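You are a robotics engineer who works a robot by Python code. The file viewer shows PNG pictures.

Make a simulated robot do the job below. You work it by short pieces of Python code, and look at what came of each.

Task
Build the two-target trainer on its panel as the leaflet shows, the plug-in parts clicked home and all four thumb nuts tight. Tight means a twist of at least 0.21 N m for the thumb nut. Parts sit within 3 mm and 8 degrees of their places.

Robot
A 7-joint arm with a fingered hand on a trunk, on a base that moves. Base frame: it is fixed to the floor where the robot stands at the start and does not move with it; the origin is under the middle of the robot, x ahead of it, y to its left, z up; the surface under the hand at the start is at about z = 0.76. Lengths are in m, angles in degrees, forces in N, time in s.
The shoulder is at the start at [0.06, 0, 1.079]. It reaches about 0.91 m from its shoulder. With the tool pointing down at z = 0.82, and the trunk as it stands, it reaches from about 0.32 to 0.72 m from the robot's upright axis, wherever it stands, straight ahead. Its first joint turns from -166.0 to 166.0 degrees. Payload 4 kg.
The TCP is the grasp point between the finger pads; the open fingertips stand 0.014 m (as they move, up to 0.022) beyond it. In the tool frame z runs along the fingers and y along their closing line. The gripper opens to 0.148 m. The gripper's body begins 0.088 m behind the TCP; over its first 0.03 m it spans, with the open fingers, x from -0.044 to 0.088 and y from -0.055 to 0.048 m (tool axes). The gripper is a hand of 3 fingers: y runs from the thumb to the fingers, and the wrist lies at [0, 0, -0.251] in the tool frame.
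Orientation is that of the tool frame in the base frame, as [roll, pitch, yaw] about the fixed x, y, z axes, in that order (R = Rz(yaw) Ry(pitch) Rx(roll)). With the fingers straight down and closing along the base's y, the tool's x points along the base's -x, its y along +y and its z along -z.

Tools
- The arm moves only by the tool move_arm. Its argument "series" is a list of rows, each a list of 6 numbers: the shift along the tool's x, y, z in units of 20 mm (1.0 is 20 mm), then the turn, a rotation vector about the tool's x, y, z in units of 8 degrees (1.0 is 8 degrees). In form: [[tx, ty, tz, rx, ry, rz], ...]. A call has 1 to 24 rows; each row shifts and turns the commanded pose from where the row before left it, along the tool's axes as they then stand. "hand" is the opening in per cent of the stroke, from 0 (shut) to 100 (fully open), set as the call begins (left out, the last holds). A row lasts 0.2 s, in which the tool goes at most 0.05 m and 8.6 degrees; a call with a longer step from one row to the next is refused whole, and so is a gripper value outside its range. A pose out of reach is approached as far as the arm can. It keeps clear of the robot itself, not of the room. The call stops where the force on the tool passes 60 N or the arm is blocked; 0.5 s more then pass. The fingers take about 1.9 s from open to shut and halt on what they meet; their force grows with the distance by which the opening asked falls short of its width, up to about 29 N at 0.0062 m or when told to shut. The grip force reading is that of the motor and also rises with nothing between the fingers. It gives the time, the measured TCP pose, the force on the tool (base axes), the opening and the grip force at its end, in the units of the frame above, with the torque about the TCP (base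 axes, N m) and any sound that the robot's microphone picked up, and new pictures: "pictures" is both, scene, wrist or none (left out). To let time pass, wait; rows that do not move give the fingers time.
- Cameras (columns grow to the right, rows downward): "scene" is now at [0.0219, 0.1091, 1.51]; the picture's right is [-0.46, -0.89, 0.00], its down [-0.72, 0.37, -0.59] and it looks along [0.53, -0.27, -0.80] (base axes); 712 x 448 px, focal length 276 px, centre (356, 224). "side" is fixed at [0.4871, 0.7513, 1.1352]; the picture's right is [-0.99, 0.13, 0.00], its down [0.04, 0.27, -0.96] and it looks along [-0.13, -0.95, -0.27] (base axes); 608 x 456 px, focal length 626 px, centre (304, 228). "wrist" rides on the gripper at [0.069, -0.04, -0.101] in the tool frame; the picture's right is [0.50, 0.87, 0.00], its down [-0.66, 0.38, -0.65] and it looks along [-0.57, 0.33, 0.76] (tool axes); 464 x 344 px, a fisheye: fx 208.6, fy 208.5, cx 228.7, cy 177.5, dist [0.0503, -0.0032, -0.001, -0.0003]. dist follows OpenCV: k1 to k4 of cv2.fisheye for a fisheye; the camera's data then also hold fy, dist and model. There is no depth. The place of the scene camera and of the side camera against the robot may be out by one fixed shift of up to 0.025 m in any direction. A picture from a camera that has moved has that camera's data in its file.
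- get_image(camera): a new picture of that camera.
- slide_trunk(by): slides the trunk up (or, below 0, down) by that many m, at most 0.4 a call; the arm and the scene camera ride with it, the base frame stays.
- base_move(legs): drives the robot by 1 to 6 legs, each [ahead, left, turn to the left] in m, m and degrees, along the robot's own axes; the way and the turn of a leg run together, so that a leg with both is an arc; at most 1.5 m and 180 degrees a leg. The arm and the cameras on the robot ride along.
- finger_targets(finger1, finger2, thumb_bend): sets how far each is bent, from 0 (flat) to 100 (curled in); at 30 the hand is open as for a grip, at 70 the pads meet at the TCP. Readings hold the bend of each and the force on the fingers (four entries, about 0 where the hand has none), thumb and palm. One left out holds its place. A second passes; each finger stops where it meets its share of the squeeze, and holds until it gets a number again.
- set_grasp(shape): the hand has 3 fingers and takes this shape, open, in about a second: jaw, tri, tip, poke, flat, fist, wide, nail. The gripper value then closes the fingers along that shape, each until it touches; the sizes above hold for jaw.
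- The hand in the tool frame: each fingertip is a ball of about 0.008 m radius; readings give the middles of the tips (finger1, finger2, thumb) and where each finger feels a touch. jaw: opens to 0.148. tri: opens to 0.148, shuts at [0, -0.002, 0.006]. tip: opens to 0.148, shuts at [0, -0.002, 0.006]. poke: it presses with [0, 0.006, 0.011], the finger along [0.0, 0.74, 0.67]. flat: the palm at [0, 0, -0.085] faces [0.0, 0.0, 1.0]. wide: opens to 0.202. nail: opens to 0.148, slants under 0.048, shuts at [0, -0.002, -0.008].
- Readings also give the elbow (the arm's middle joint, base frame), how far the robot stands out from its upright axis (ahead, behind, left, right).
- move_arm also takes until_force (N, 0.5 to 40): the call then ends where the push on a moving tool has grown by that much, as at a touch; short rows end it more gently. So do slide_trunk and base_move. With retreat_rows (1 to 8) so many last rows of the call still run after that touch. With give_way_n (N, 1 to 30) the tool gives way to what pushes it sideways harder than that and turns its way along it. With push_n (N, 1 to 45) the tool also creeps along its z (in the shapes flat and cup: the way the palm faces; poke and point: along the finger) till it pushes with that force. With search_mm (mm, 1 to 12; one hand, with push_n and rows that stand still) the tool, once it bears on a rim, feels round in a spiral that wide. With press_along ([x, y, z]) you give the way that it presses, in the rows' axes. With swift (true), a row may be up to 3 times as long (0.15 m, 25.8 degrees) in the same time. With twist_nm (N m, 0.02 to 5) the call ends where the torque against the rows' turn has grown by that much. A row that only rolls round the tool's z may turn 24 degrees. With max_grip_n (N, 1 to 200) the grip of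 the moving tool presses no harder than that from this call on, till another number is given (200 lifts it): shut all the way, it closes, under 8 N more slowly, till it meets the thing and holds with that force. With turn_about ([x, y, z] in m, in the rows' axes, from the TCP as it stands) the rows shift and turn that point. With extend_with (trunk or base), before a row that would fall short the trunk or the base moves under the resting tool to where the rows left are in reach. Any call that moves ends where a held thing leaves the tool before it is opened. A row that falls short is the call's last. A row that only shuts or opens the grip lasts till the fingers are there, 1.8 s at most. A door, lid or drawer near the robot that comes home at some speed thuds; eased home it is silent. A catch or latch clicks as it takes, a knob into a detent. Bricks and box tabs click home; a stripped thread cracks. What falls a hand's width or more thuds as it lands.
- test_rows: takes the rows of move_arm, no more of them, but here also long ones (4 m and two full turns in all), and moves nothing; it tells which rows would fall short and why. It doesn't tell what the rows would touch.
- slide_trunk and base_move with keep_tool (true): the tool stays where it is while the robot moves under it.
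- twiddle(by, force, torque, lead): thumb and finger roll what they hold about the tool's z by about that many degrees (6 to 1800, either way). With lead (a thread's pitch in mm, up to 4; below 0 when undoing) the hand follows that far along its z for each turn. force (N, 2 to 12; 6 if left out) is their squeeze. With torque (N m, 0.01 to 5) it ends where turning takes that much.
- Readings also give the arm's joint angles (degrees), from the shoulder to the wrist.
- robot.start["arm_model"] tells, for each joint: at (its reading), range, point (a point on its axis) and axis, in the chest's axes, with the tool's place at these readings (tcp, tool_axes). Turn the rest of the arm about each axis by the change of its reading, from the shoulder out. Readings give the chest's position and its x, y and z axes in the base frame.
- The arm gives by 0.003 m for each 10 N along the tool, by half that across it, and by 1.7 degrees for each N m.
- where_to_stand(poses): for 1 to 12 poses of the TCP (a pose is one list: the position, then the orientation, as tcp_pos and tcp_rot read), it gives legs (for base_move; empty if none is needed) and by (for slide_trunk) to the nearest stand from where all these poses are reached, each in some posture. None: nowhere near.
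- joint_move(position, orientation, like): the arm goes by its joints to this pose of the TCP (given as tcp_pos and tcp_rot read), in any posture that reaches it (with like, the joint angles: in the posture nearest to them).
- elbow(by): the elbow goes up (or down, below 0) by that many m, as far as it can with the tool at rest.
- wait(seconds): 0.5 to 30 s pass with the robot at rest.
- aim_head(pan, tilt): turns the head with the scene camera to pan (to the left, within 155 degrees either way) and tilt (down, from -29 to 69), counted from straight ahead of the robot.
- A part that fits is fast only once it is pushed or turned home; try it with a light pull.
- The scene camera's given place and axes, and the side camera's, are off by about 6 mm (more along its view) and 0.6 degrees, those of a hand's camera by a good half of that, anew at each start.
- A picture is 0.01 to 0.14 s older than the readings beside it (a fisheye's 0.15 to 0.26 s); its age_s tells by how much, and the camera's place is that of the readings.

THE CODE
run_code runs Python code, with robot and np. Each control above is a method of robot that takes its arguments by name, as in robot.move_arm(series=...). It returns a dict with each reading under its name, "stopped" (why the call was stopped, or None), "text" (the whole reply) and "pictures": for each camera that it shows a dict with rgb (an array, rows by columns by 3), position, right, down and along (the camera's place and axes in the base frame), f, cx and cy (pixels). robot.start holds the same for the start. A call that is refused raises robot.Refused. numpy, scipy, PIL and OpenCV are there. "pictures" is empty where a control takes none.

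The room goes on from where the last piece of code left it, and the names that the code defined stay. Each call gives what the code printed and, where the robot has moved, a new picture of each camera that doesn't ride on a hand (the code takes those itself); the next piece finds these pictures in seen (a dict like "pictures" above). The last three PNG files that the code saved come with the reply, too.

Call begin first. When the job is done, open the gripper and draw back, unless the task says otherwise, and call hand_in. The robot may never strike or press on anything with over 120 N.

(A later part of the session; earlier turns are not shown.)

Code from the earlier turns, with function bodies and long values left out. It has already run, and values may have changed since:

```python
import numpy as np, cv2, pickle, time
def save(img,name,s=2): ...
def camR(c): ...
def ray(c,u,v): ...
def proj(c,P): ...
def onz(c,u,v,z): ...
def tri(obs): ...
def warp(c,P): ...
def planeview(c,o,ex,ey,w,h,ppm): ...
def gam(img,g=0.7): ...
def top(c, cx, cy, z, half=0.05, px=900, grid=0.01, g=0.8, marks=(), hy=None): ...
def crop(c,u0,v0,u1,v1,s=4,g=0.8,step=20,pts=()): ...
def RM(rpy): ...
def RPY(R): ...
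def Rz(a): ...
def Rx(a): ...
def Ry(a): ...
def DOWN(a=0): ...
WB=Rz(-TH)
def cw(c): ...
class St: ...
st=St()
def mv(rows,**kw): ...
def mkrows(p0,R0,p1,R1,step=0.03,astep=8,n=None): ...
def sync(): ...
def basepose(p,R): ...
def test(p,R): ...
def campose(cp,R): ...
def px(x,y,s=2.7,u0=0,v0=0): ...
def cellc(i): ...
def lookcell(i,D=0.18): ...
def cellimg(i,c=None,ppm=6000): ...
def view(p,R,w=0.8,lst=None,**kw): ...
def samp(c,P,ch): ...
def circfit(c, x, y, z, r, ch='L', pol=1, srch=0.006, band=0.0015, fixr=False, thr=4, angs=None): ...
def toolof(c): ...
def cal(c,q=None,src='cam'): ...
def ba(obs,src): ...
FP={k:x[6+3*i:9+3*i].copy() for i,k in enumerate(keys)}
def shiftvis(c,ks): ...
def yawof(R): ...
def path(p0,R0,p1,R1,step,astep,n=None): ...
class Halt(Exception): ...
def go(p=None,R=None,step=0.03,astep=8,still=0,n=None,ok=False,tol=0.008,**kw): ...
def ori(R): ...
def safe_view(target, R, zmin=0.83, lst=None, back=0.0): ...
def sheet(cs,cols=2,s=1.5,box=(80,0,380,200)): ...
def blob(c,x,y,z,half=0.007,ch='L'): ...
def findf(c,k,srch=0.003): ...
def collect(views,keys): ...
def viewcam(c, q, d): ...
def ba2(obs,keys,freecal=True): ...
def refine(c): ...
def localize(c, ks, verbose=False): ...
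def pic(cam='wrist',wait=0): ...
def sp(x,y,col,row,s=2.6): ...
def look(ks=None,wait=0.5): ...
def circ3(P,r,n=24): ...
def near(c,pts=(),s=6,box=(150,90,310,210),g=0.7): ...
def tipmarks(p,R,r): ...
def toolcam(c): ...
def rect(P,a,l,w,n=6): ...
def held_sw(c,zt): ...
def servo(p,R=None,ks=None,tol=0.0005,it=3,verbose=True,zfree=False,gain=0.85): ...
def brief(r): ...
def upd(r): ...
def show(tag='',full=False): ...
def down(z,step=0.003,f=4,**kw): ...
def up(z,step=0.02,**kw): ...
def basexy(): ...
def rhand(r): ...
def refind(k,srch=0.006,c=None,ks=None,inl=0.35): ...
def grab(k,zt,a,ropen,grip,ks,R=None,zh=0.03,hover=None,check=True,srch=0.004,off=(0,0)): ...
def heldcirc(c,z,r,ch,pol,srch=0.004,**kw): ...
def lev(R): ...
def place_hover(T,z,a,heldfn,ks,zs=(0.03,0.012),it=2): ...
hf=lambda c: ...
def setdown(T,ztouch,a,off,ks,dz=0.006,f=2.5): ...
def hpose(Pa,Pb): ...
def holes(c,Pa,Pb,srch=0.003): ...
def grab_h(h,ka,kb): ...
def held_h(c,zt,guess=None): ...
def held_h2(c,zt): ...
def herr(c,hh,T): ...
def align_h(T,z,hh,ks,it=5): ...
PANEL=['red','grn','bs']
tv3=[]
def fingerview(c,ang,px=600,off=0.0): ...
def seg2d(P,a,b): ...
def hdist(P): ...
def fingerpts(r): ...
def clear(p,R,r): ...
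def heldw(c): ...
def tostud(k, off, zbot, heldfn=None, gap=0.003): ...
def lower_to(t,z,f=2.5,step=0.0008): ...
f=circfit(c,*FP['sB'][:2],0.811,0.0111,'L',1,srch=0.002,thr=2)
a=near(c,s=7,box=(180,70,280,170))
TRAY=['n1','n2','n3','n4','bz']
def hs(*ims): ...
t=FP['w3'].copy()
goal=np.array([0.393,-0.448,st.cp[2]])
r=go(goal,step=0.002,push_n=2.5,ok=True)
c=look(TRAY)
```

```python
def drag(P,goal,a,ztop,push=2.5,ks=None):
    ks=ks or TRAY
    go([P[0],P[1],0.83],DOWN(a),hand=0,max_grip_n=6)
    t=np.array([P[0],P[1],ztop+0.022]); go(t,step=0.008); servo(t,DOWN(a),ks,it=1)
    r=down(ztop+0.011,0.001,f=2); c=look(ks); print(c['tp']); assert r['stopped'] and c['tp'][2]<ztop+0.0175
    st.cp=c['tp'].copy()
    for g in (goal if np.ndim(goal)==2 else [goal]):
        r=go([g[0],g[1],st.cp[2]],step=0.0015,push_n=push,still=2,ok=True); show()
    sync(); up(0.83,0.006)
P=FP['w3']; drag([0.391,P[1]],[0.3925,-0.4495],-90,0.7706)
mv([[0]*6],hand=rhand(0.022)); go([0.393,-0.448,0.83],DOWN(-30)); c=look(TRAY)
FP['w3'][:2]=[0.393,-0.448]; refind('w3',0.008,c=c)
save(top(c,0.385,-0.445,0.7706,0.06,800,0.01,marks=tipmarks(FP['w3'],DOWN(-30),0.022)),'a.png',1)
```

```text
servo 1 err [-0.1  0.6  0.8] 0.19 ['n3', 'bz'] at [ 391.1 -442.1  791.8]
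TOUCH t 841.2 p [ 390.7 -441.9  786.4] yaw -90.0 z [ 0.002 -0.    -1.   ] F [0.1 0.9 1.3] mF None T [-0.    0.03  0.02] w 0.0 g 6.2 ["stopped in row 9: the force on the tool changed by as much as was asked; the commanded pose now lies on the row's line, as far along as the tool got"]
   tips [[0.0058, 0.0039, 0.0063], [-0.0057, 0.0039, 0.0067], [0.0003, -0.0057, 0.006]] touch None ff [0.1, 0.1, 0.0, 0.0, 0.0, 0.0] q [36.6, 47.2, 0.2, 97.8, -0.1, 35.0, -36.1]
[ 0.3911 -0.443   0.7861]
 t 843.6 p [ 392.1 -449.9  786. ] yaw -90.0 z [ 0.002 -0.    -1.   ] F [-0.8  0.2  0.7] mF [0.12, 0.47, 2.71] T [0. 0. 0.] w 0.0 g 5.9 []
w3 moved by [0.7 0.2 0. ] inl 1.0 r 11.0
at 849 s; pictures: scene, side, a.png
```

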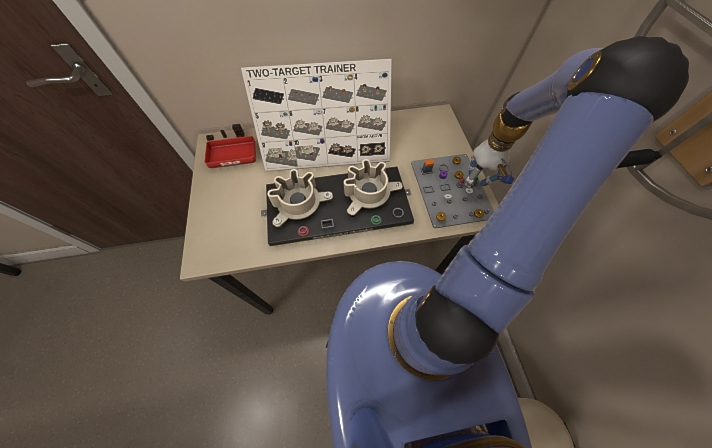

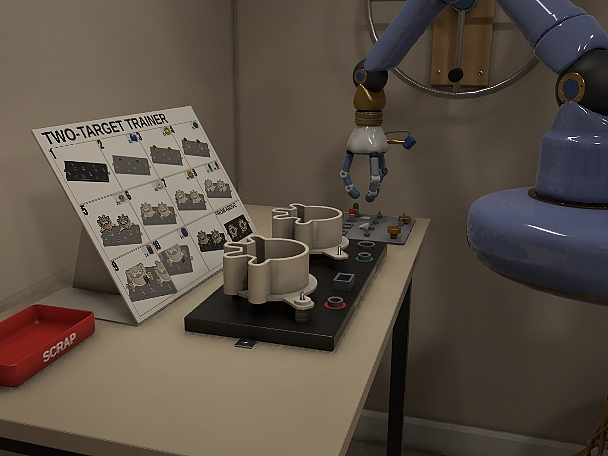

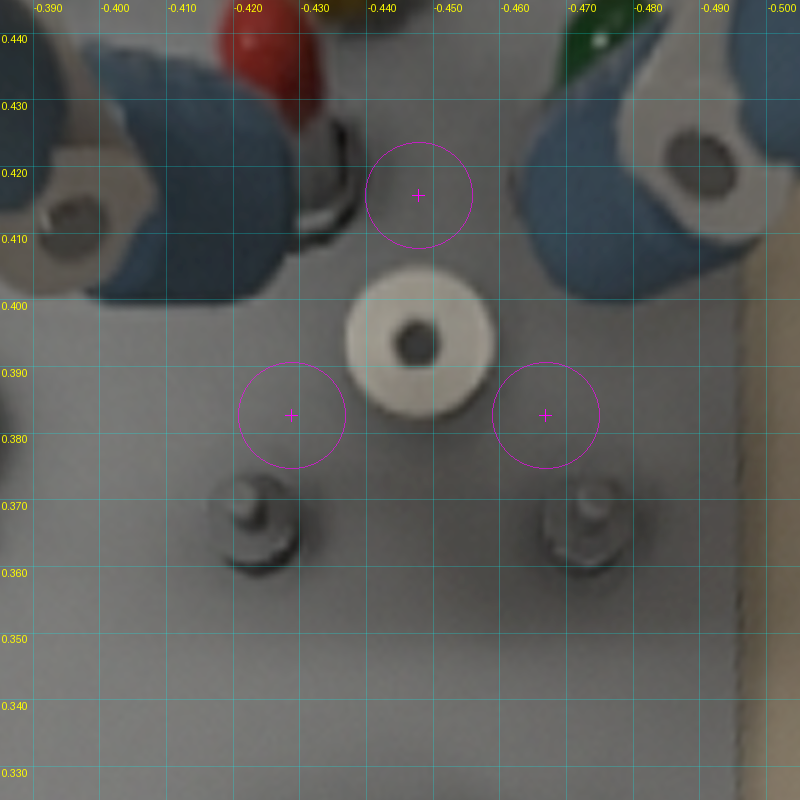

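```python
def floorpick(k,a=-30,grip=4,push=3):
    t=FP[k].copy(); t[2]=0.80; t[1]-=0.0003; R=DOWN(a)
    go(t,R,step=0.008); servo(t,R,TRAY+[k],it=1); t[2]=0.789
    r=down(0.789,0.003,f=3); assert not r['stopped']; servo(t,R,TRAY+[k],it=2)
    r=down(0.778,0.001,f=2.5); c=look(TRAY); print(c['tp']); st.cpre=c
    assert c['tp'][2]<0.7835
    r=mv([[0]*6]*4,push_n=push); show()
    r=mv([[0]*6]*8,hand=0,max_grip_n=grip,push_n=push); show(full=True); sync()
    return look(TRAY)
c0=floorpick('w3'); zt=FP['w3'][2]-c0['tp'][2]; print(zt); heldw(c0)
st.cp=c0['tp'].copy()
r=go(st.cp+[0,0,0.006],step=0.002,ok=True); c1=look(TRAY); show(full=True); heldw(c1)
save(np.hstack([near(st.cpre,s=5,box=(180,110,280,210)),near(c0,s=5,box=(180,110,280,210)),near(c1,s=5,box=(180,110,280,210))]),'a.png',1)
```

```text
servo 1 err [-0.4  0.2 -0. ] 0.14 ['n1', 'bz', 'w3'] at [ 394.1 -448.4  800. ]
servo 1 err [0.2 0.2 0.7] 0.12 ['n1', 'bz', 'w3'] at [ 393.5 -448.3  788.3]
TOUCH t 857.2 p [ 393.  -447.5  782. ] yaw -30.1 z [ 0.  0. -1.] F [ 0.2 -0.1  1.3] mF None T [-0.02  0.04  0.02] w 0.0285 g 0.1 ["stopped in row 11: the force on the tool changed by as much as was asked; the commanded pose now lies on the row's line, as far along as the tool got"]
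   tips [[0.0187, 0.0106, 0.0063], [-0.0189, 0.0108, 0.0057], [-0.0007, -0.0222, 0.0053]] touch [[0.018, 0.01, 0.0157], None, None] ff [0.5, 0.2, 0.1, 0.0, 0.1, 0.1] q [46.5, 49.4, 13.1, 96.0, -16.8, 36.6, -83.8]
[ 0.3936 -0.4486  0.7806]
 t 859.0 p [ 393.2 -447.4  782.4] yaw -30.1 z [ 0.001  0.002 -1.   ] F [0.5 1.5 4.5] mF [-0.12, 0.07, 2.98] T [ 0.07 -0.07 -0.02] w 0.0277 g 0.0 []
 t 861.4 p [ 393.3 -447.4  782.1] yaw -30.1 z [ 0.  0. -1.] F [0.3 0.  3.5] mF [0.56, 0.12, 3.64] T [ 0.03 -0.03  0.01] w 0.0145 g 4.0 []
   tips [[0.0109, 0.0051, 0.0048], [-0.01, 0.0047, 0.0051], [0.0004, -0.0122, 0.0033]] touch [[0.01, 0.0042, 0.0123], [-0.0089, 0.0032, 0.0129], [-0.0002, -0.0123, 0.012]] ff [3.0, 3.1, 0.1, 0.0, 1.2, 0.0] q [46.6, 49.2, 13.2, 96.1, -16.7, 36.8, -83.9]
-0.011159999007458676
held (array([ -2. ,  -3.1, -11.2]), np.float64(10.0), np.float64(0.22))
 t 863.5 p [ 392.3 -448.6  786.5] yaw -30.1 z [ 0.  0. -1.] F [ 0.6 -1.1 -0.6] mF [0.17, -0.21, 0.29] T [-0.01 -0.01  0.02] w 0.0141 g 3.8 []
   tips [[0.0096, 0.0047, 0.0049], [-0.0094, 0.0043, 0.0044], [-0.0011, -0.0136, 0.0042]] touch [[0.01, 0.0029, 0.0129], [-0.0089, 0.0029, 0.0125], [0.0023, -0.0147, 0.0133]] ff [0.9, 1.2, 0.0, 0.1, 0.8, 0.0] q [46.7, 48.6, 13.3, 96.3, -16.6, 37.2, -84.0]
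held None
at 863 s; pictures: scene, side, a.png
```

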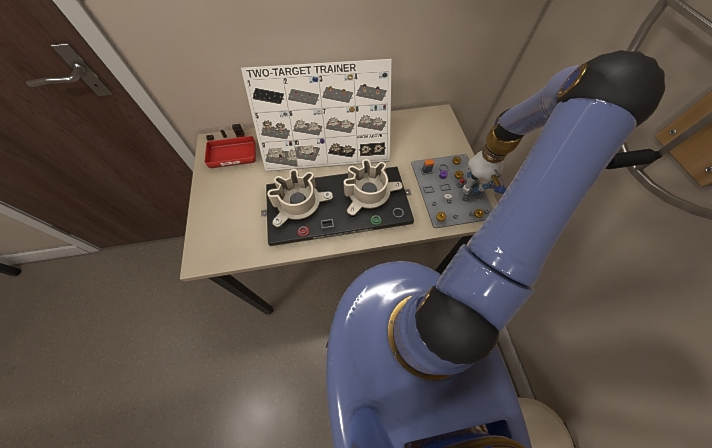

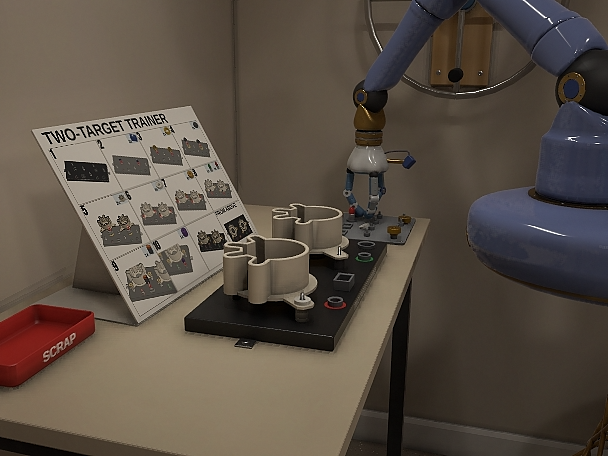

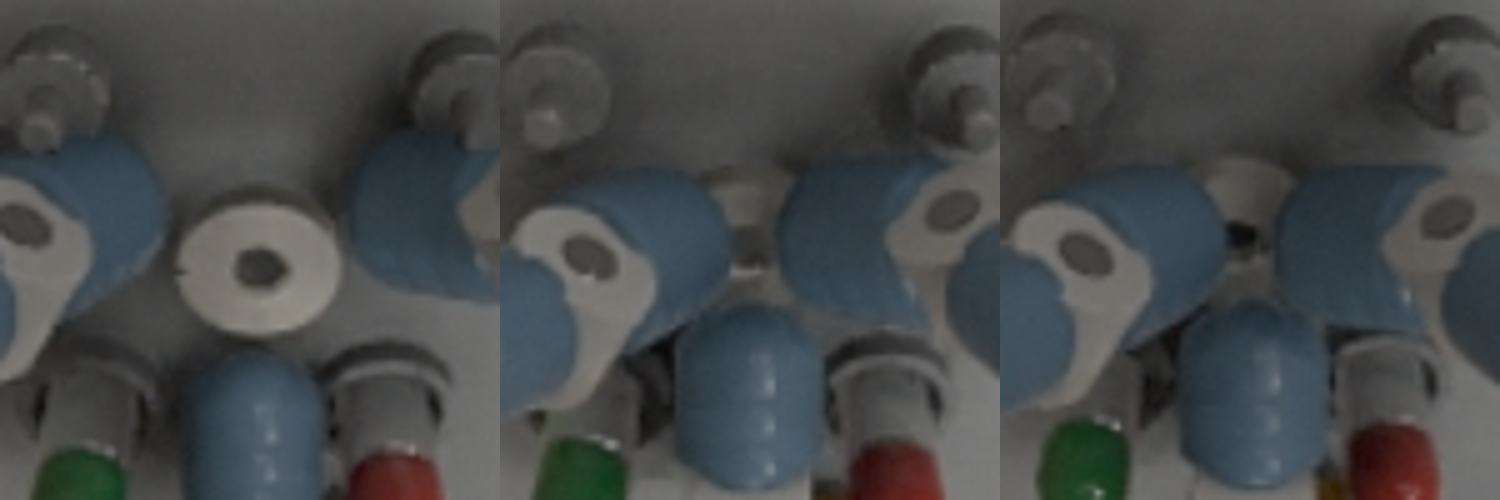

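```python
up(0.83,0.004); mv([[0]*6],hand=30); c=look(TRAY); refind('w3',0.010,c=c)
a=top(c,0.385,-0.445,0.7706,0.05,600,0.01)
up(0.88); go([0.36,-0.20,0.93]); go([0.33,0.30,0.97],DOWN(-15))
upd(robot.set_grasp(shape='nail')); mv([[0]*6]*3,hand=30); mv([[0]*6]*4,hand=21); c=pic(wait=0.5); print(st.r['fingertips'],st.r['width']); sdp=pic('side')
save(np.hstack([fingerview(c,30,520,0.009),fingerview(c,270,520,0.009)]),'a.png',1)
u,v=proj(sdp,st.p)
save(hs(a,crop(sdp,int(u)-75,max(0,int(v)-110),int(u)+75,int(v)+30,6,step=10)),'b.png',1); save(near(c,box=(110,100,350,260),s=5),'c.png',1)
```

```text
w3 moved by [10.  -4.9  0. ] inl 1.0 r 11.0
[[0.0192, 0.0116, -0.0079], [-0.0197, 0.0124, -0.0071], [-0.0007, -0.0217, -0.0076]] 0.0308
at 881 s; pictures: scene, side, a.png, b.png, c.png
```

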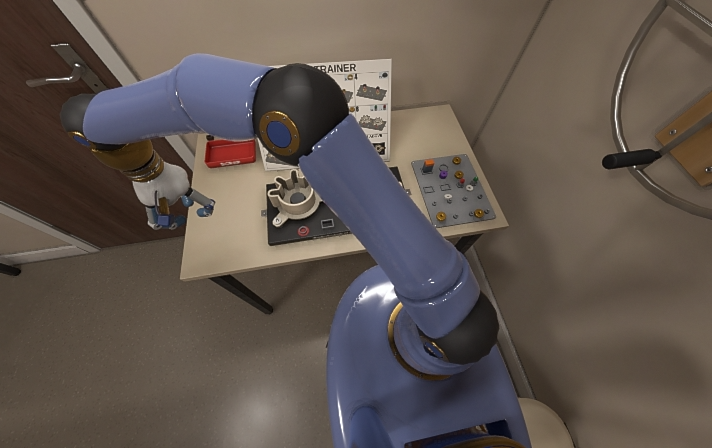

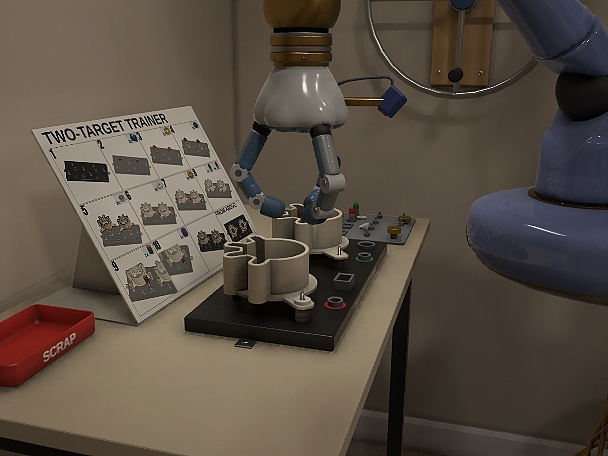

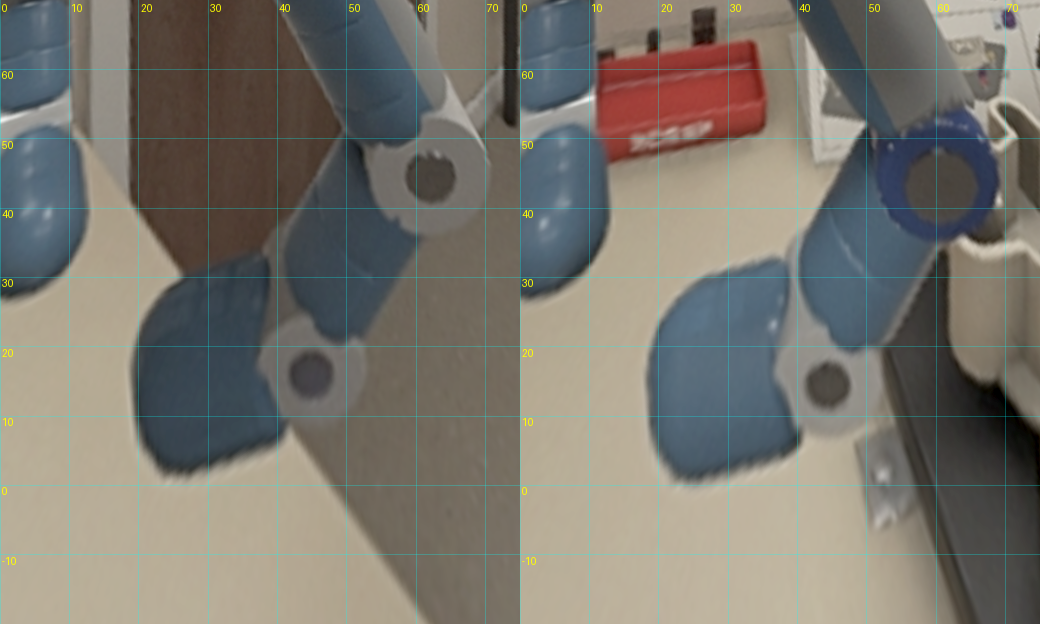

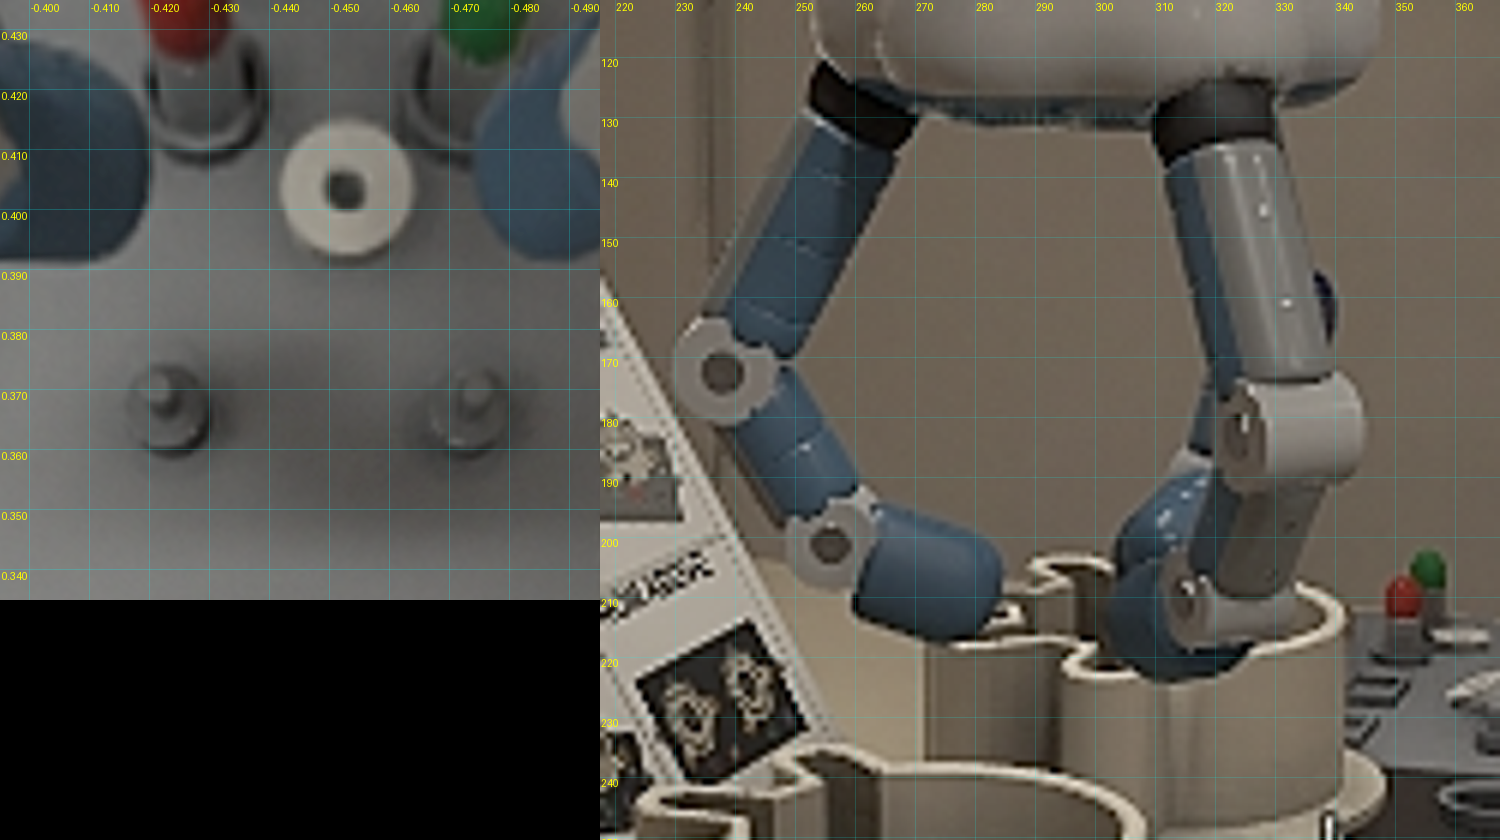

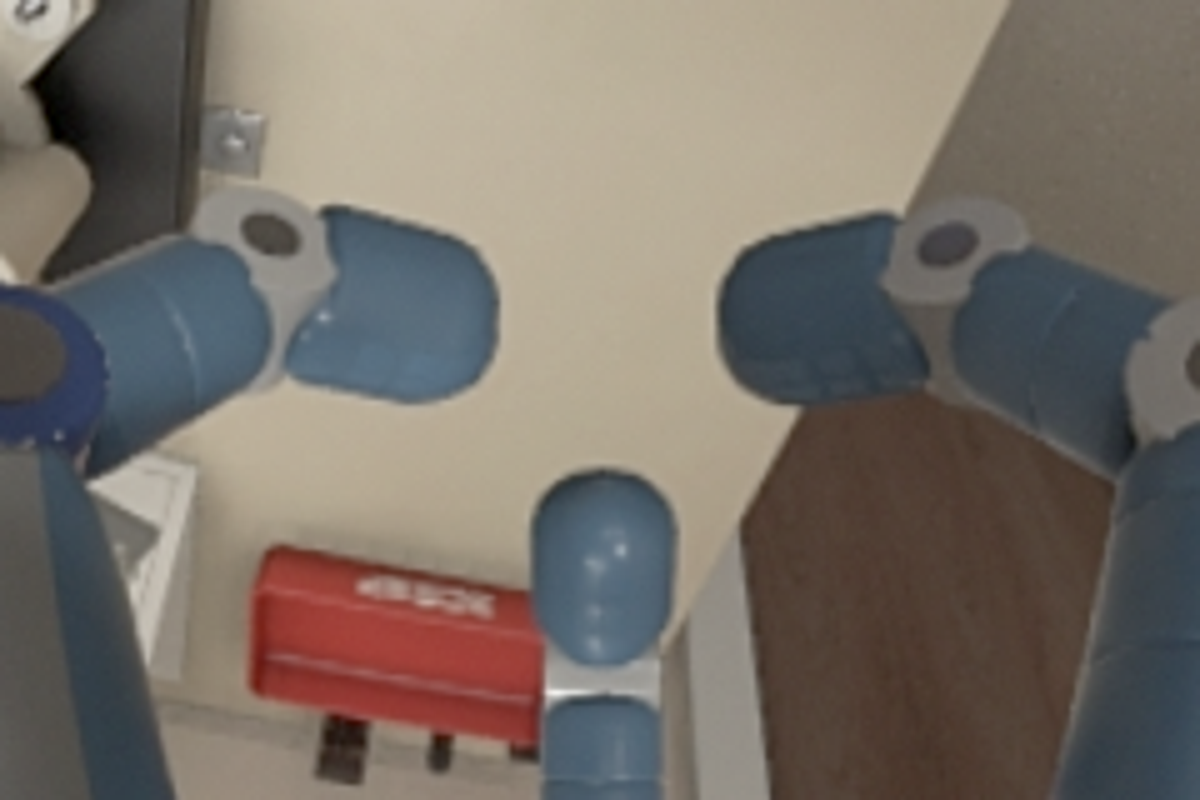

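```python
upd(robot.set_grasp(shape='tri')); go([0.36,-0.20,0.93],DOWN(-30),hand=0,max_grip_n=6); go([0.40,-0.45,0.87])
print(FP['w3'])
drag([0.4015,-0.4505],[0.378,-0.4455],-30,0.7706)
mv([[0]*6],hand=rhand(0.03)); go([0.384,-0.448,0.83],DOWN(-90)); c=look(TRAY)
FP['w3'][:2]=[0.385,-0.448]; refind('w3',0.010,c=c)
save(top(c,0.385,-0.445,0.7706,0.06,800,0.01,marks=sum([tipmarks(FP['w3'],DOWN(-90),r_) for r_ in (0.023,0.033,0.044)],[])),'a.png',1)
```

```text
[ 0.4037 -0.4528  0.7706]
servo 1 err [-0.3 -0.3  0.3] 0.33 ['n1', 'n2'] at [ 401.8 -450.2  792.3]
TOUCH t 893.7 p [ 402.2 -450.5  787.1] yaw -29.8 z [-0.005 -0.001 -1.   ] F [-0.2 -0.1  0.3] mF None T [0.02 0.03 0.01] w 0.0 g 6.4 ["stopped in row 7: the force on the tool changed by as much as was asked; the commanded pose now lies on the row's line, as far along as the tool got"]
   tips [[0.0059, 0.0031, 0.008], [-0.0062, 0.0037, 0.007], [-0.0003, -0.0078, 0.0066]] touch None ff [0.0, 0.0, 0.0, 0.1, 0.1, 0.1] q [46.0, 49.6, 13.4, 94.0, -16.8, 38.5, -83.8]
[ 0.4022 -0.4503  0.787 ]
 t 898.9 p [ 377.6 -445.5  787.6] yaw -29.8 z [-0.004  0.    -1.   ] F [-0.1 -0.2  1.3] mF [0.43, -0.08, 2.23] T [-0.    0.01  0.01] w 0.0 g 6.1 []
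w3 moved by [-1.3 -1.2  0. ] inl 0.96 r 11.0
at 904 s; pictures: scene, side, a.png
```

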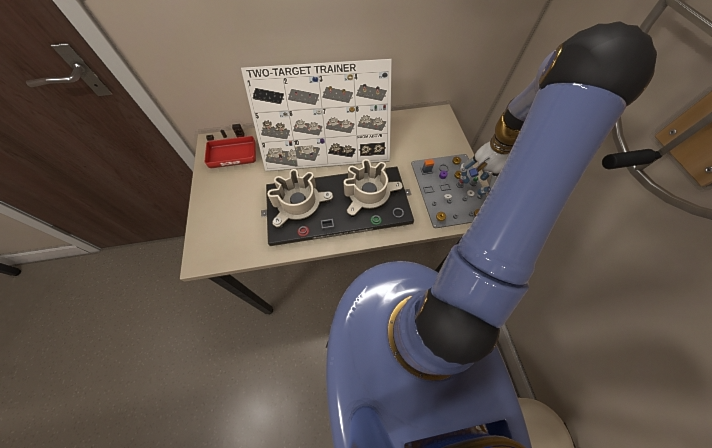

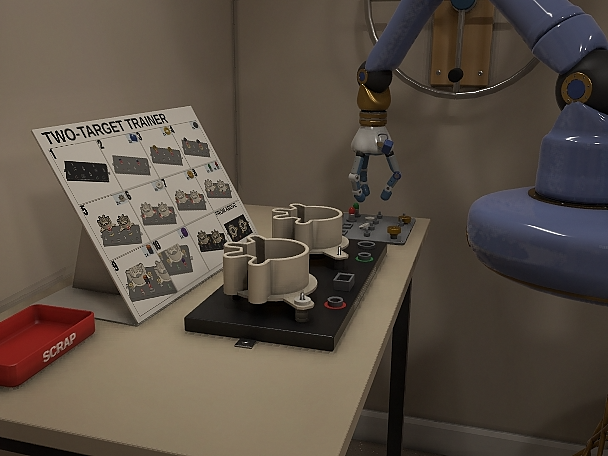

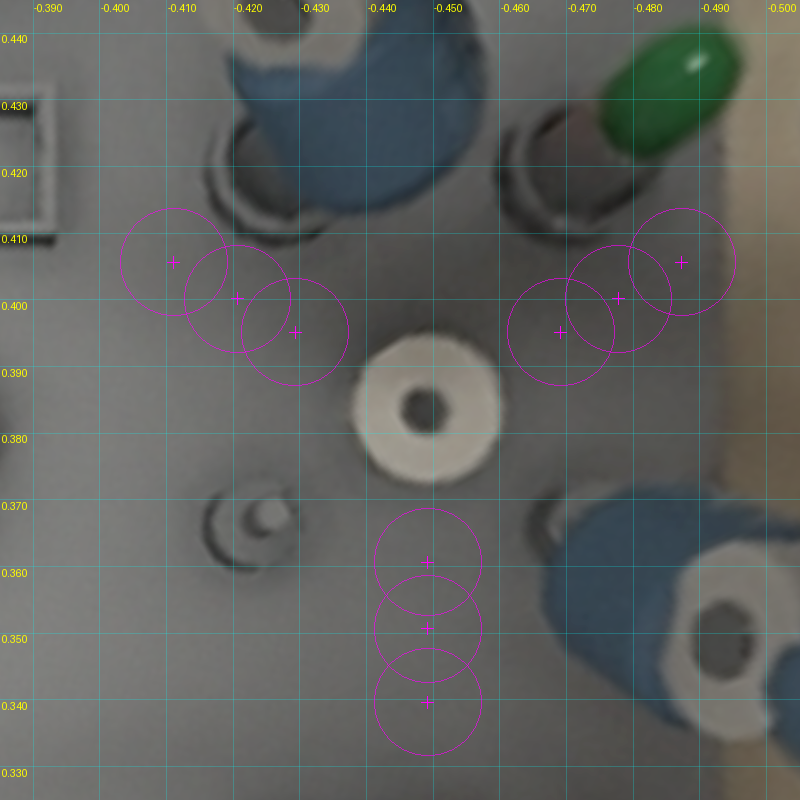

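```python
def nailpick(k,a,width=0.033):
    R=DOWN(a); t=FP[k].copy(); t[2]=0.83; go(t,R)
    upd(robot.set_grasp(shape='nail')); mv([[0]*6]*3,hand=30); mv([[0]*6]*4,hand=width/0.148*100); show(full=True)
    t[2]=0.80; go(t,step=0.008); servo(t,R,TRAY+[k],it=1); t[2]=0.783
    r=down(0.783,0.003,f=3); assert not r['stopped']; servo(t,R,TRAY+[k],it=1)
    t[2]=0.7735; r=down(t[2],0.002,f=3); assert not r['stopped']; c=servo(t,R,TRAY+[k],it=2); st.cpre=c
    r=mv([[0]*6]*8,push_n=3); show(full=True)
    assert st.p[2]<0.7715
    r=mv([[0]*6]*8,hand=0,max_grip_n=5,push_n=3); show(full=True); sync()
    return look(TRAY)
c0=nailpick('w3',-90); zt=FP['w3'][2]-c0['tp'][2]; print(zt,c0['tp']); heldw(c0)
st.cp=c0['tp'].copy()
r=go(st.cp+[0,0,0.008],step=0.004,ok=True); c1=look(TRAY); show(full=True); heldw(c1)
save(np.hstack([near(st.cpre,s=5,box=(180,120,280,220)),near(c0,s=5,box=(180,120,280,220)),near(c1,s=5,box=(180,120,280,220))]),'a.png',1)
```

```text
t 910.2 p [ 385.4 -450.   829.5] yaw -89.7 z [-0.004  0.003 -1.   ] F [ 0.5 -0.1 -0.5] mF [0.09, -0.15, 0.03] T [-0.02  0.    0.  ] w 0.0321 g 0.2 []
   tips [[0.0209, 0.0123, -0.0074], [-0.0205, 0.0119, -0.0071], [-0.0004, -0.0242, -0.0077]] touch None ff [0.0, 0.1, 0.0, 0.0, 0.0, 0.0] q [38.0, 42.0, 0.4, 98.1, -0.3, 40.1, -37.4]
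servo 1 err [ 1.  -0.5 -0. ] 0.31 ['n3', 'bz', 'w3'] at [ 382.7 -448.6  800. ]
servo 1 err [0.1 0.6 0.8] 0.33 ['n2', 'n3', 'bz', 'w3'] at [ 383.6 -449.8  782.2]
servo 1 err [-0.3 -0.2  0.2] 0.29 ['n2', 'n3', 'bz', 'w3'] at [ 384.  -449.   773.3]
 t 921.1 p [ 383.9 -449.2  766.2] yaw -89.7 z [-0.004  0.003 -1.   ] F [-0.3  0.2  0.5] mF [0.05, -0.2, -0.04] T [-0.03 -0.03 -0.04] w 0.0321 g 0.0 []
   tips [[0.0209, 0.0123, -0.0074], [-0.0205, 0.0119, -0.0071], [-0.0004, -0.0242, -0.0077]] touch [[0.0153, 0.0106, 0.0002], [-0.0151, 0.013, 0.0008], None] ff [0.4, 0.4, 0.0, 0.0, 0.1, 0.0] q [37.9, 49.8, 0.4, 97.4, -0.4, 33.0, -37.2]
 t 924.2 p [ 384.  -449.1  766.5] yaw -89.6 z [-0.004  0.002 -1.   ] F [ 0.4 -1.2  1.9] mF [0.06, 0.13, 3.12] T [ 0.03  0.   -0.01] w 0.0192 g 5.2 []
   tips [[0.0131, 0.0074, -0.0088], [-0.0149, 0.008, -0.0091], [-0.001, -0.0168, -0.0092]] touch [[0.0088, 0.005, -0.0043], [-0.0092, 0.0048, -0.004], [-0.0007, -0.0123, -0.0051]] ff [3.6, 3.7, 0.0, 0.1, 2.9, 0.0] q [37.9, 49.7, 0.4, 97.4, -0.4, 33.0, -37.2]
0.004861125892080653 [ 0.3838 -0.4491  0.7657]
held (array([ 0.5, -0.9,  4.9]), np.float64(11.0), np.float64(0.44))
 t 925.8 p [ 383.8 -449.2  773.3] yaw -89.7 z [-0.004  0.003 -1.   ] F [0.4 0.3 0.5] mF [0.07, -0.19, -0.34] T [0.02 0.01 0.04] w 0.0177 g 5.0 []
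   tips [[0.0131, 0.0074, -0.0088], [-0.0149, 0.008, -0.0091], [-0.001, -0.0168, -0.0092]] touch [[0.0078, 0.0049, -0.0019], [-0.0105, 0.0039, -0.0022], [0.0001, -0.0124, -0.0012]] ff [3.1, 3.6, 0.1, 0.1, 3.4, 0.0] q [37.9, 48.8, 0.4, 97.6, -0.4, 33.8, -37.2]
held (array([-0.3, -1.4,  4.9]), np.float64(10.9), np.float64(0.46))
at 926 s; pictures: scene, side, a.png
```

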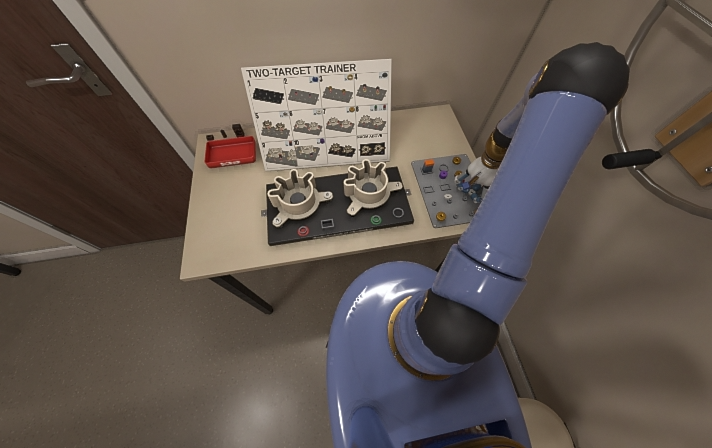

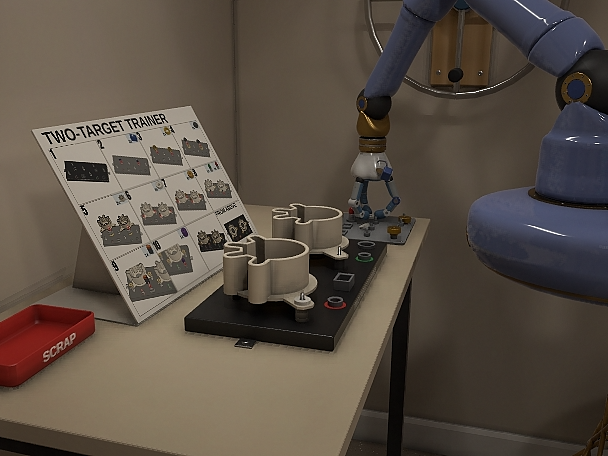

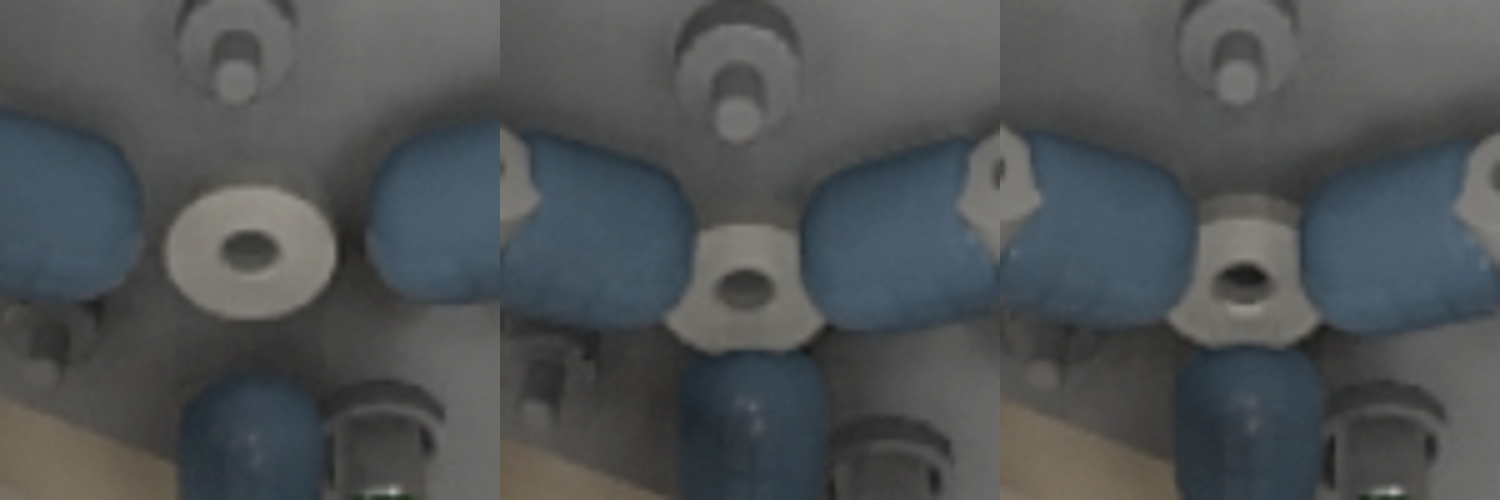

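```python
for k in ('p3','p4'):
    o=[]
    for c in [st.pics[i] for i in range(len(st.pics)-12,len(st.pics))]+tv3:
        if c['cam']!='wrist': continue
        f=circfit(c,*FP[k][:2],0.7742,0.0068,'L',1,srch=0.002,thr=1.5)
        if f and f['inl']>0.45: o.append(f['P'][:2]); print(k,c['id'],np.round(f['P']*1e3,1),round(f['r']*1e3,1),round(f['inl'],2))
r=go(st.cp+[0,0,0.016],step=0.005,ok=True); c1=look(TRAY); zt=0.004; o=heldw(c1); show()
pins=[[*FP[k][:2],0.779] for k in ('p3','p4')]
save(np.hstack([near(c0,s=5,box=(130,100,280,220),pts=pins),near(c1,s=5,box=(130,100,280,220),pts=pins)]),'a.png',1)
```

```text
p3 335 [ 365.4 -423.4  774.2] 6.1 0.76
p3 336 [ 365.4 -423.6  774.2] 6.0 0.83
p3 337 [ 365.3 -423.4  774.2] 6.2 0.75
p3 338 [ 365.6 -421.8  774.2] 5.7 0.71
p3 339 [ 366.  -422.1  774.2] 6.2 0.9
p3 340 [ 365.8 -422.1  774.2] 6.1 0.76
p3 341 [ 366.  -422.2  774.2] 6.2 0.9
p3 342 [ 366.1 -422.   774.2] 6.2 0.86
p3 343 [ 366.  -422.2  774.2] 6.3 0.83
p3 344 [ 365.9 -422.1  774.2] 6.2 0.86
p3 345 [ 365.9 -422.   774.2] 6.3 0.83
p3 346 [ 366.  -422.2  774.2] 6.4 0.83
p3 276 [ 366.3 -422.5  774.2] 6.4 0.6
p4 335 [ 365.4 -472.3  774.2] 6.5 0.88
p4 336 [ 365.3 -472.6  774.2] 6.4 0.89
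p4 337 [ 365.3 -472.7  774.2] 6.4 0.82
p4 345 [ 365.7 -471.2  774.2] 6.5 0.49
held (array([-3.9,  2.2,  4. ]), np.float64(11.6), np.float64(0.22))
 t 927.5 p [ 382.5 -450.   790.6] yaw -89.7 z [-0.004  0.003 -1.   ] F [-0.6  0.2 -0.5] mF [0.16, 0.43, -0.22] T [-0.    0.03  0.  ] w 0.0176 g 4.8 []
at 928 s; pictures: scene, side, a.png
```

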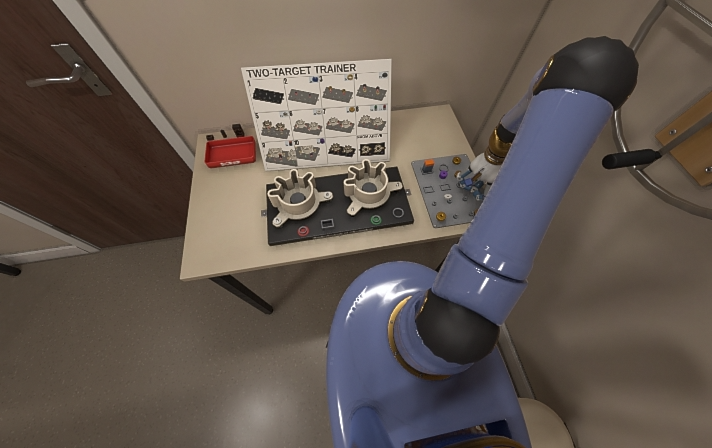

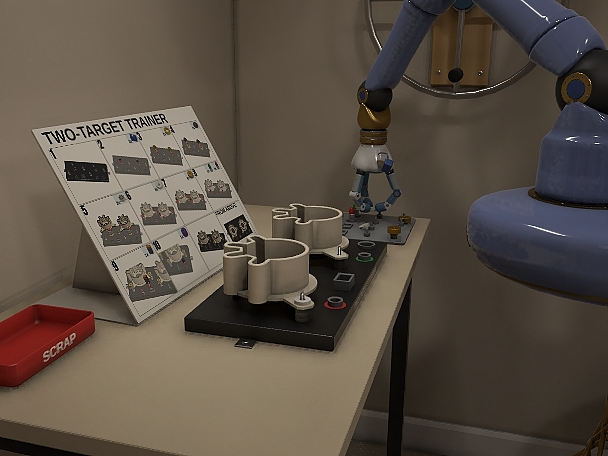

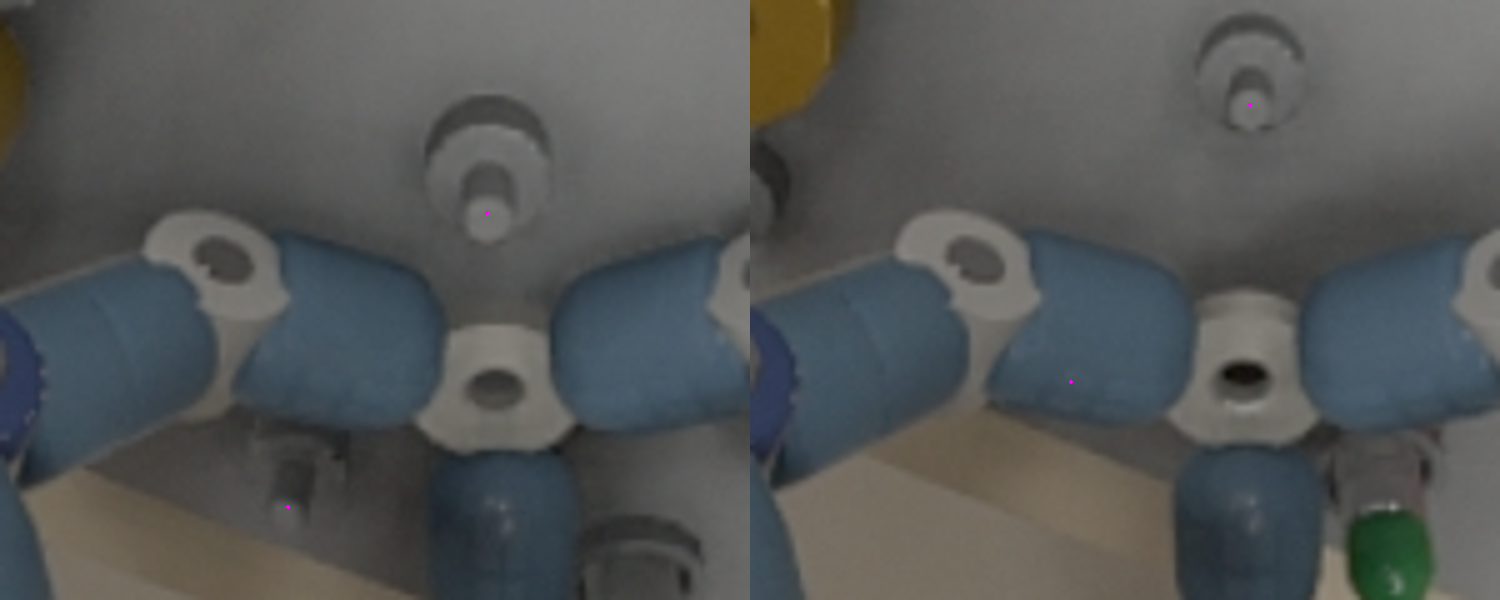

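```python
def topeg(k,a,off):
    R=DOWN(a); t=FP[k]-Rz(a)@np.array([off[0],off[1],0]); t[2]=0.792
    go(t,R,step=0.006); t[2]=0.7835; go(t,step=0.004); c=servo(t,R,TRAY,it=4,tol=0.0004)
    a_=near(c,s=6,box=(180,120,280,220),pts=[[*FP[k][:2],0.7797]])
    r=go([t[0],t[1],0.7745],R,step=0.0008,until_force=2.5,ok=True); c=look(TRAY); print((c['tp']-t)*1e3); show(full=True)
    return a_,c
a,c=topeg('p4',-90,(0.0003,-0.001))
save(np.hstack([a,near(c,s=6,box=(180,120,280,220),pts=[[*FP['p4'][:2],0.7797]])]),'a.png',1)
```

```text
servo 4 err [-0.3  1.  -0.1] 0.49 ['n3', 'bz'] at [ 367.5 -473.7  783.6]
[-0.5338  0.5661 -7.6109]
 t 937.6 p [ 367.8 -471.1  776.3] yaw -90.3 z [ 0.007  0.002 -1.   ] F [-0.3  0.3  1.4] mF [0.13, -0.16, 1.29] T [-0.01 -0.    0.03] w 0.0171 g 3.8 []
   tips [[0.0133, 0.0065, -0.0084], [-0.0138, 0.0083, -0.0082], [-0.0007, -0.0163, -0.0088]] touch [[0.0093, 0.004, -0.002], [-0.0092, 0.0045, -0.0016], [-0.0009, -0.0125, -0.0016]] ff [2.3, 3.2, 0.1, 0.1, 2.5, 0.0] q [41.6, 48.3, 0.7, 97.9, -0.4, 33.5, -40.2]
at 938 s; pictures: scene, side, a.png
```

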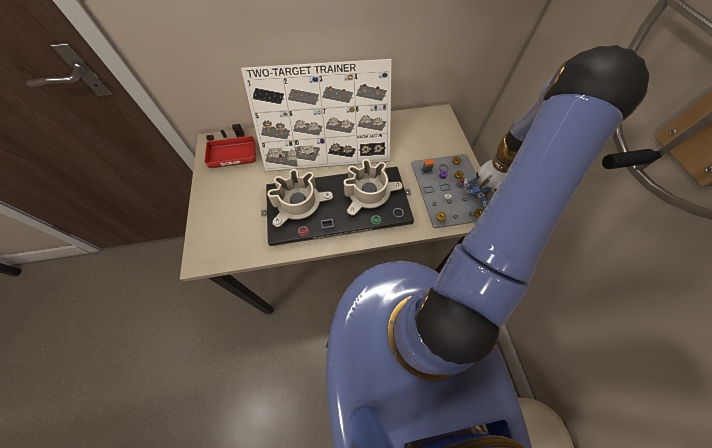

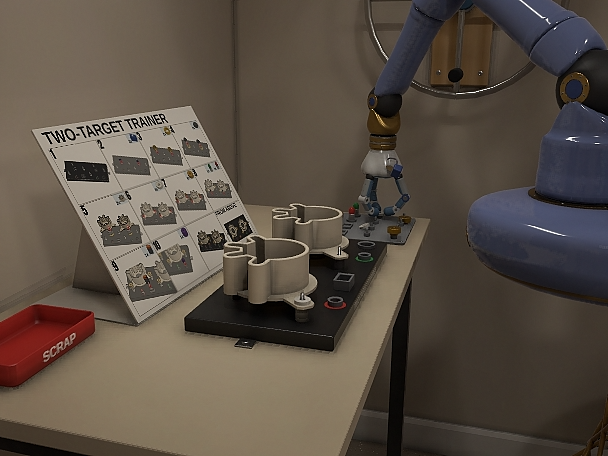

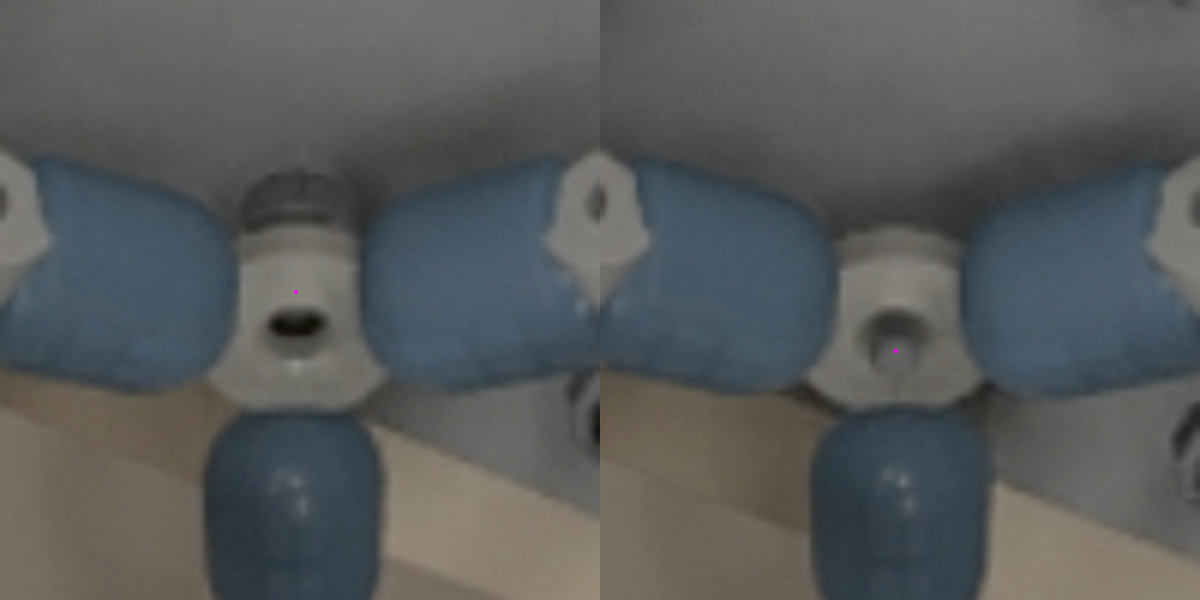

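```python
mv([[0]*6]*3,hand=22); up(0.83,0.005); upd(robot.set_grasp(shape='tri'))
FP['w4']=np.array([0.3662,-0.4729,0.7786])
c0=grab('w4',0.7838,-90,0.0225,5,TRAY,hover=0.83)
zt=FP['w4'][2]-c0['tp'][2]; print(zt); heldw(c0)
up(0.80,0.003); up(0.86); c1=look(TRAY); show(full=True); o=heldw(c1)
c,t=tostud('D',o,zt-0.0043,heldw)
o=heldw(c); show(full=True); print(clear(c['tp'],c['tR'],0.0175))
a=near(c,s=7,box=(180,100,280,200),pts=[[*FP['sD'][:2],0.8195],[*FP['sD'][:2],0.807]])
c,r=lower_to(t,0.8228); heldw(c)
save(np.hstack([a,near(c,s=7,box=(180,100,280,200),pts=[[*FP['sD'][:2],0.8195]])]),'a.png',1)
```

```text
w4 moved by [-0.5  0.7  0. ] inl 0.94 r 11.0
servo 1 err [0.9 1.5 0.6] 0.44 ['n2', 'n3', 'bz'] at [ 364.8 -473.7  813.2]
pre [-0.3  0.2  0.3]
grip t 951.1 p [ 365.7 -471.2  784.2] yaw -90.2 z [-0.004 -0.005 -1.   ] F [ 2.  -0.3 -0.3] mF [0.36, -0.62, 0.45] T [-0.03 -0.03  0.03] w 0.02 g 4.4 []
   tips [[0.0136, 0.0074, 0.0051], [-0.0157, 0.0098, 0.0064], [-0.0003, -0.0172, 0.0055]] touch [[0.0087, 0.0044, 0.0067], [-0.0103, 0.0056, 0.0056], [0.0005, -0.0103, 0.005]] ff [3.6, 4.1, 0.1, 0.0, 2.2, 0.1] q [41.0, 47.2, 0.2, 98.3, -0.9, 34.4, -39.5]
-0.005078158390512844
held (array([ 0.6, -0. , -5.1]), np.float64(11.0), np.float64(0.65))
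 t 954.9 p [ 365.2 -473.2  859. ] yaw -90.1 z [-0.005 -0.005 -1.   ] F [0.2 0.4 0.9] mF [-0.25, 0.08, 0.1] T [ 0.03 -0.03 -0.01] w 0.02 g 5.2 []
   tips [[0.0142, 0.0072, 0.0065], [-0.0151, 0.0084, 0.0053], [-0.0003, -0.0172, 0.0055]] touch [[0.0091, 0.0047, 0.0065], [-0.0093, 0.0059, 0.0054], [-0.0003, -0.0109, 0.0055]] ff [4.6, 4.3, 0.0, 0.1, 3.8, 0.0] q [41.3, 38.3, 0.3, 98.2, -0.8, 43.4, -39.8]
held (array([ 0.6, -0.4, -5.1]), np.float64(10.9), np.float64(0.62))
held (array([ 0.7, -0.3, -5.1]), np.float64(10.9), np.float64(0.6))
servo 1 err [ 0.5  0.4 -0.2] 0.21 ['grn', 'bs'] at [ 426.1 -216.1  875.2]
servo 0 err [ 0.1 -0.2 -0.4] 0.23 ['grn', 'bs'] at [ 426.6 -215.6  840.3]
servo 4 err [ 0.3 -0.4  0. ] 0.25 ['grn', 'bs'] at [ 426.3 -215.3  831.9]
held (array([ 0.4, -0.5, -5.1]), np.float64(10.7), np.float64(0.58))
 t 969.9 p [ 425.1 -214.8  831.5] yaw -14.2 z [ 0.003 -0.001 -1.   ] F [0.  0.9 0.1] mF [0.14, 0.16, -0.05] T [ 0.01 -0.02  0.03] w 0.0187 g 5.9 []
   tips [[0.0142, 0.0072, 0.0065], [-0.0151, 0.0084, 0.0053], [-0.0003, -0.0172, 0.0055]] touch [[0.0091, 0.0051, 0.0057], [-0.0092, 0.0064, 0.0059], [0.0009, -0.0107, 0.0047]] ff [4.1, 4.1, 0.1, 0.1, 4.0, 0.0] q [22.6, 36.6, 17.6, 111.3, -18.4, 34.8, -68.5]
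0.007662066541612299
lowered [-0.8  0.8 -0.4]
 t 973.2 p [ 425.7 -215.5  822.3] yaw -14.2 z [ 0.003 -0.001 -1.   ] F [0.4 0.4 1.7] mF [0.46, -0.01, 0.9] T [0.02 0.03 0.03] w 0.0193 g 4.5 []
   tips [[0.0142, 0.0072, 0.0065], [-0.0151, 0.0084, 0.0053], [-0.0003, -0.0172, 0.0055]] touch [[0.0082, 0.0055, 0.0066], [-0.0102, 0.0064, 0.0057], [0.0004, -0.0115, 0.0049]] ff [5.3, 4.6, 0.0, 0.1, 4.4, 0.0] q [22.1, 37.7, 17.0, 111.3, -18.9, 33.5, -68.0]
held (array([ 0.6, -0.6, -5.1]), np.float64(11.0), np.float64(0.6))
at 973 s; pictures: scene, side, a.png
```

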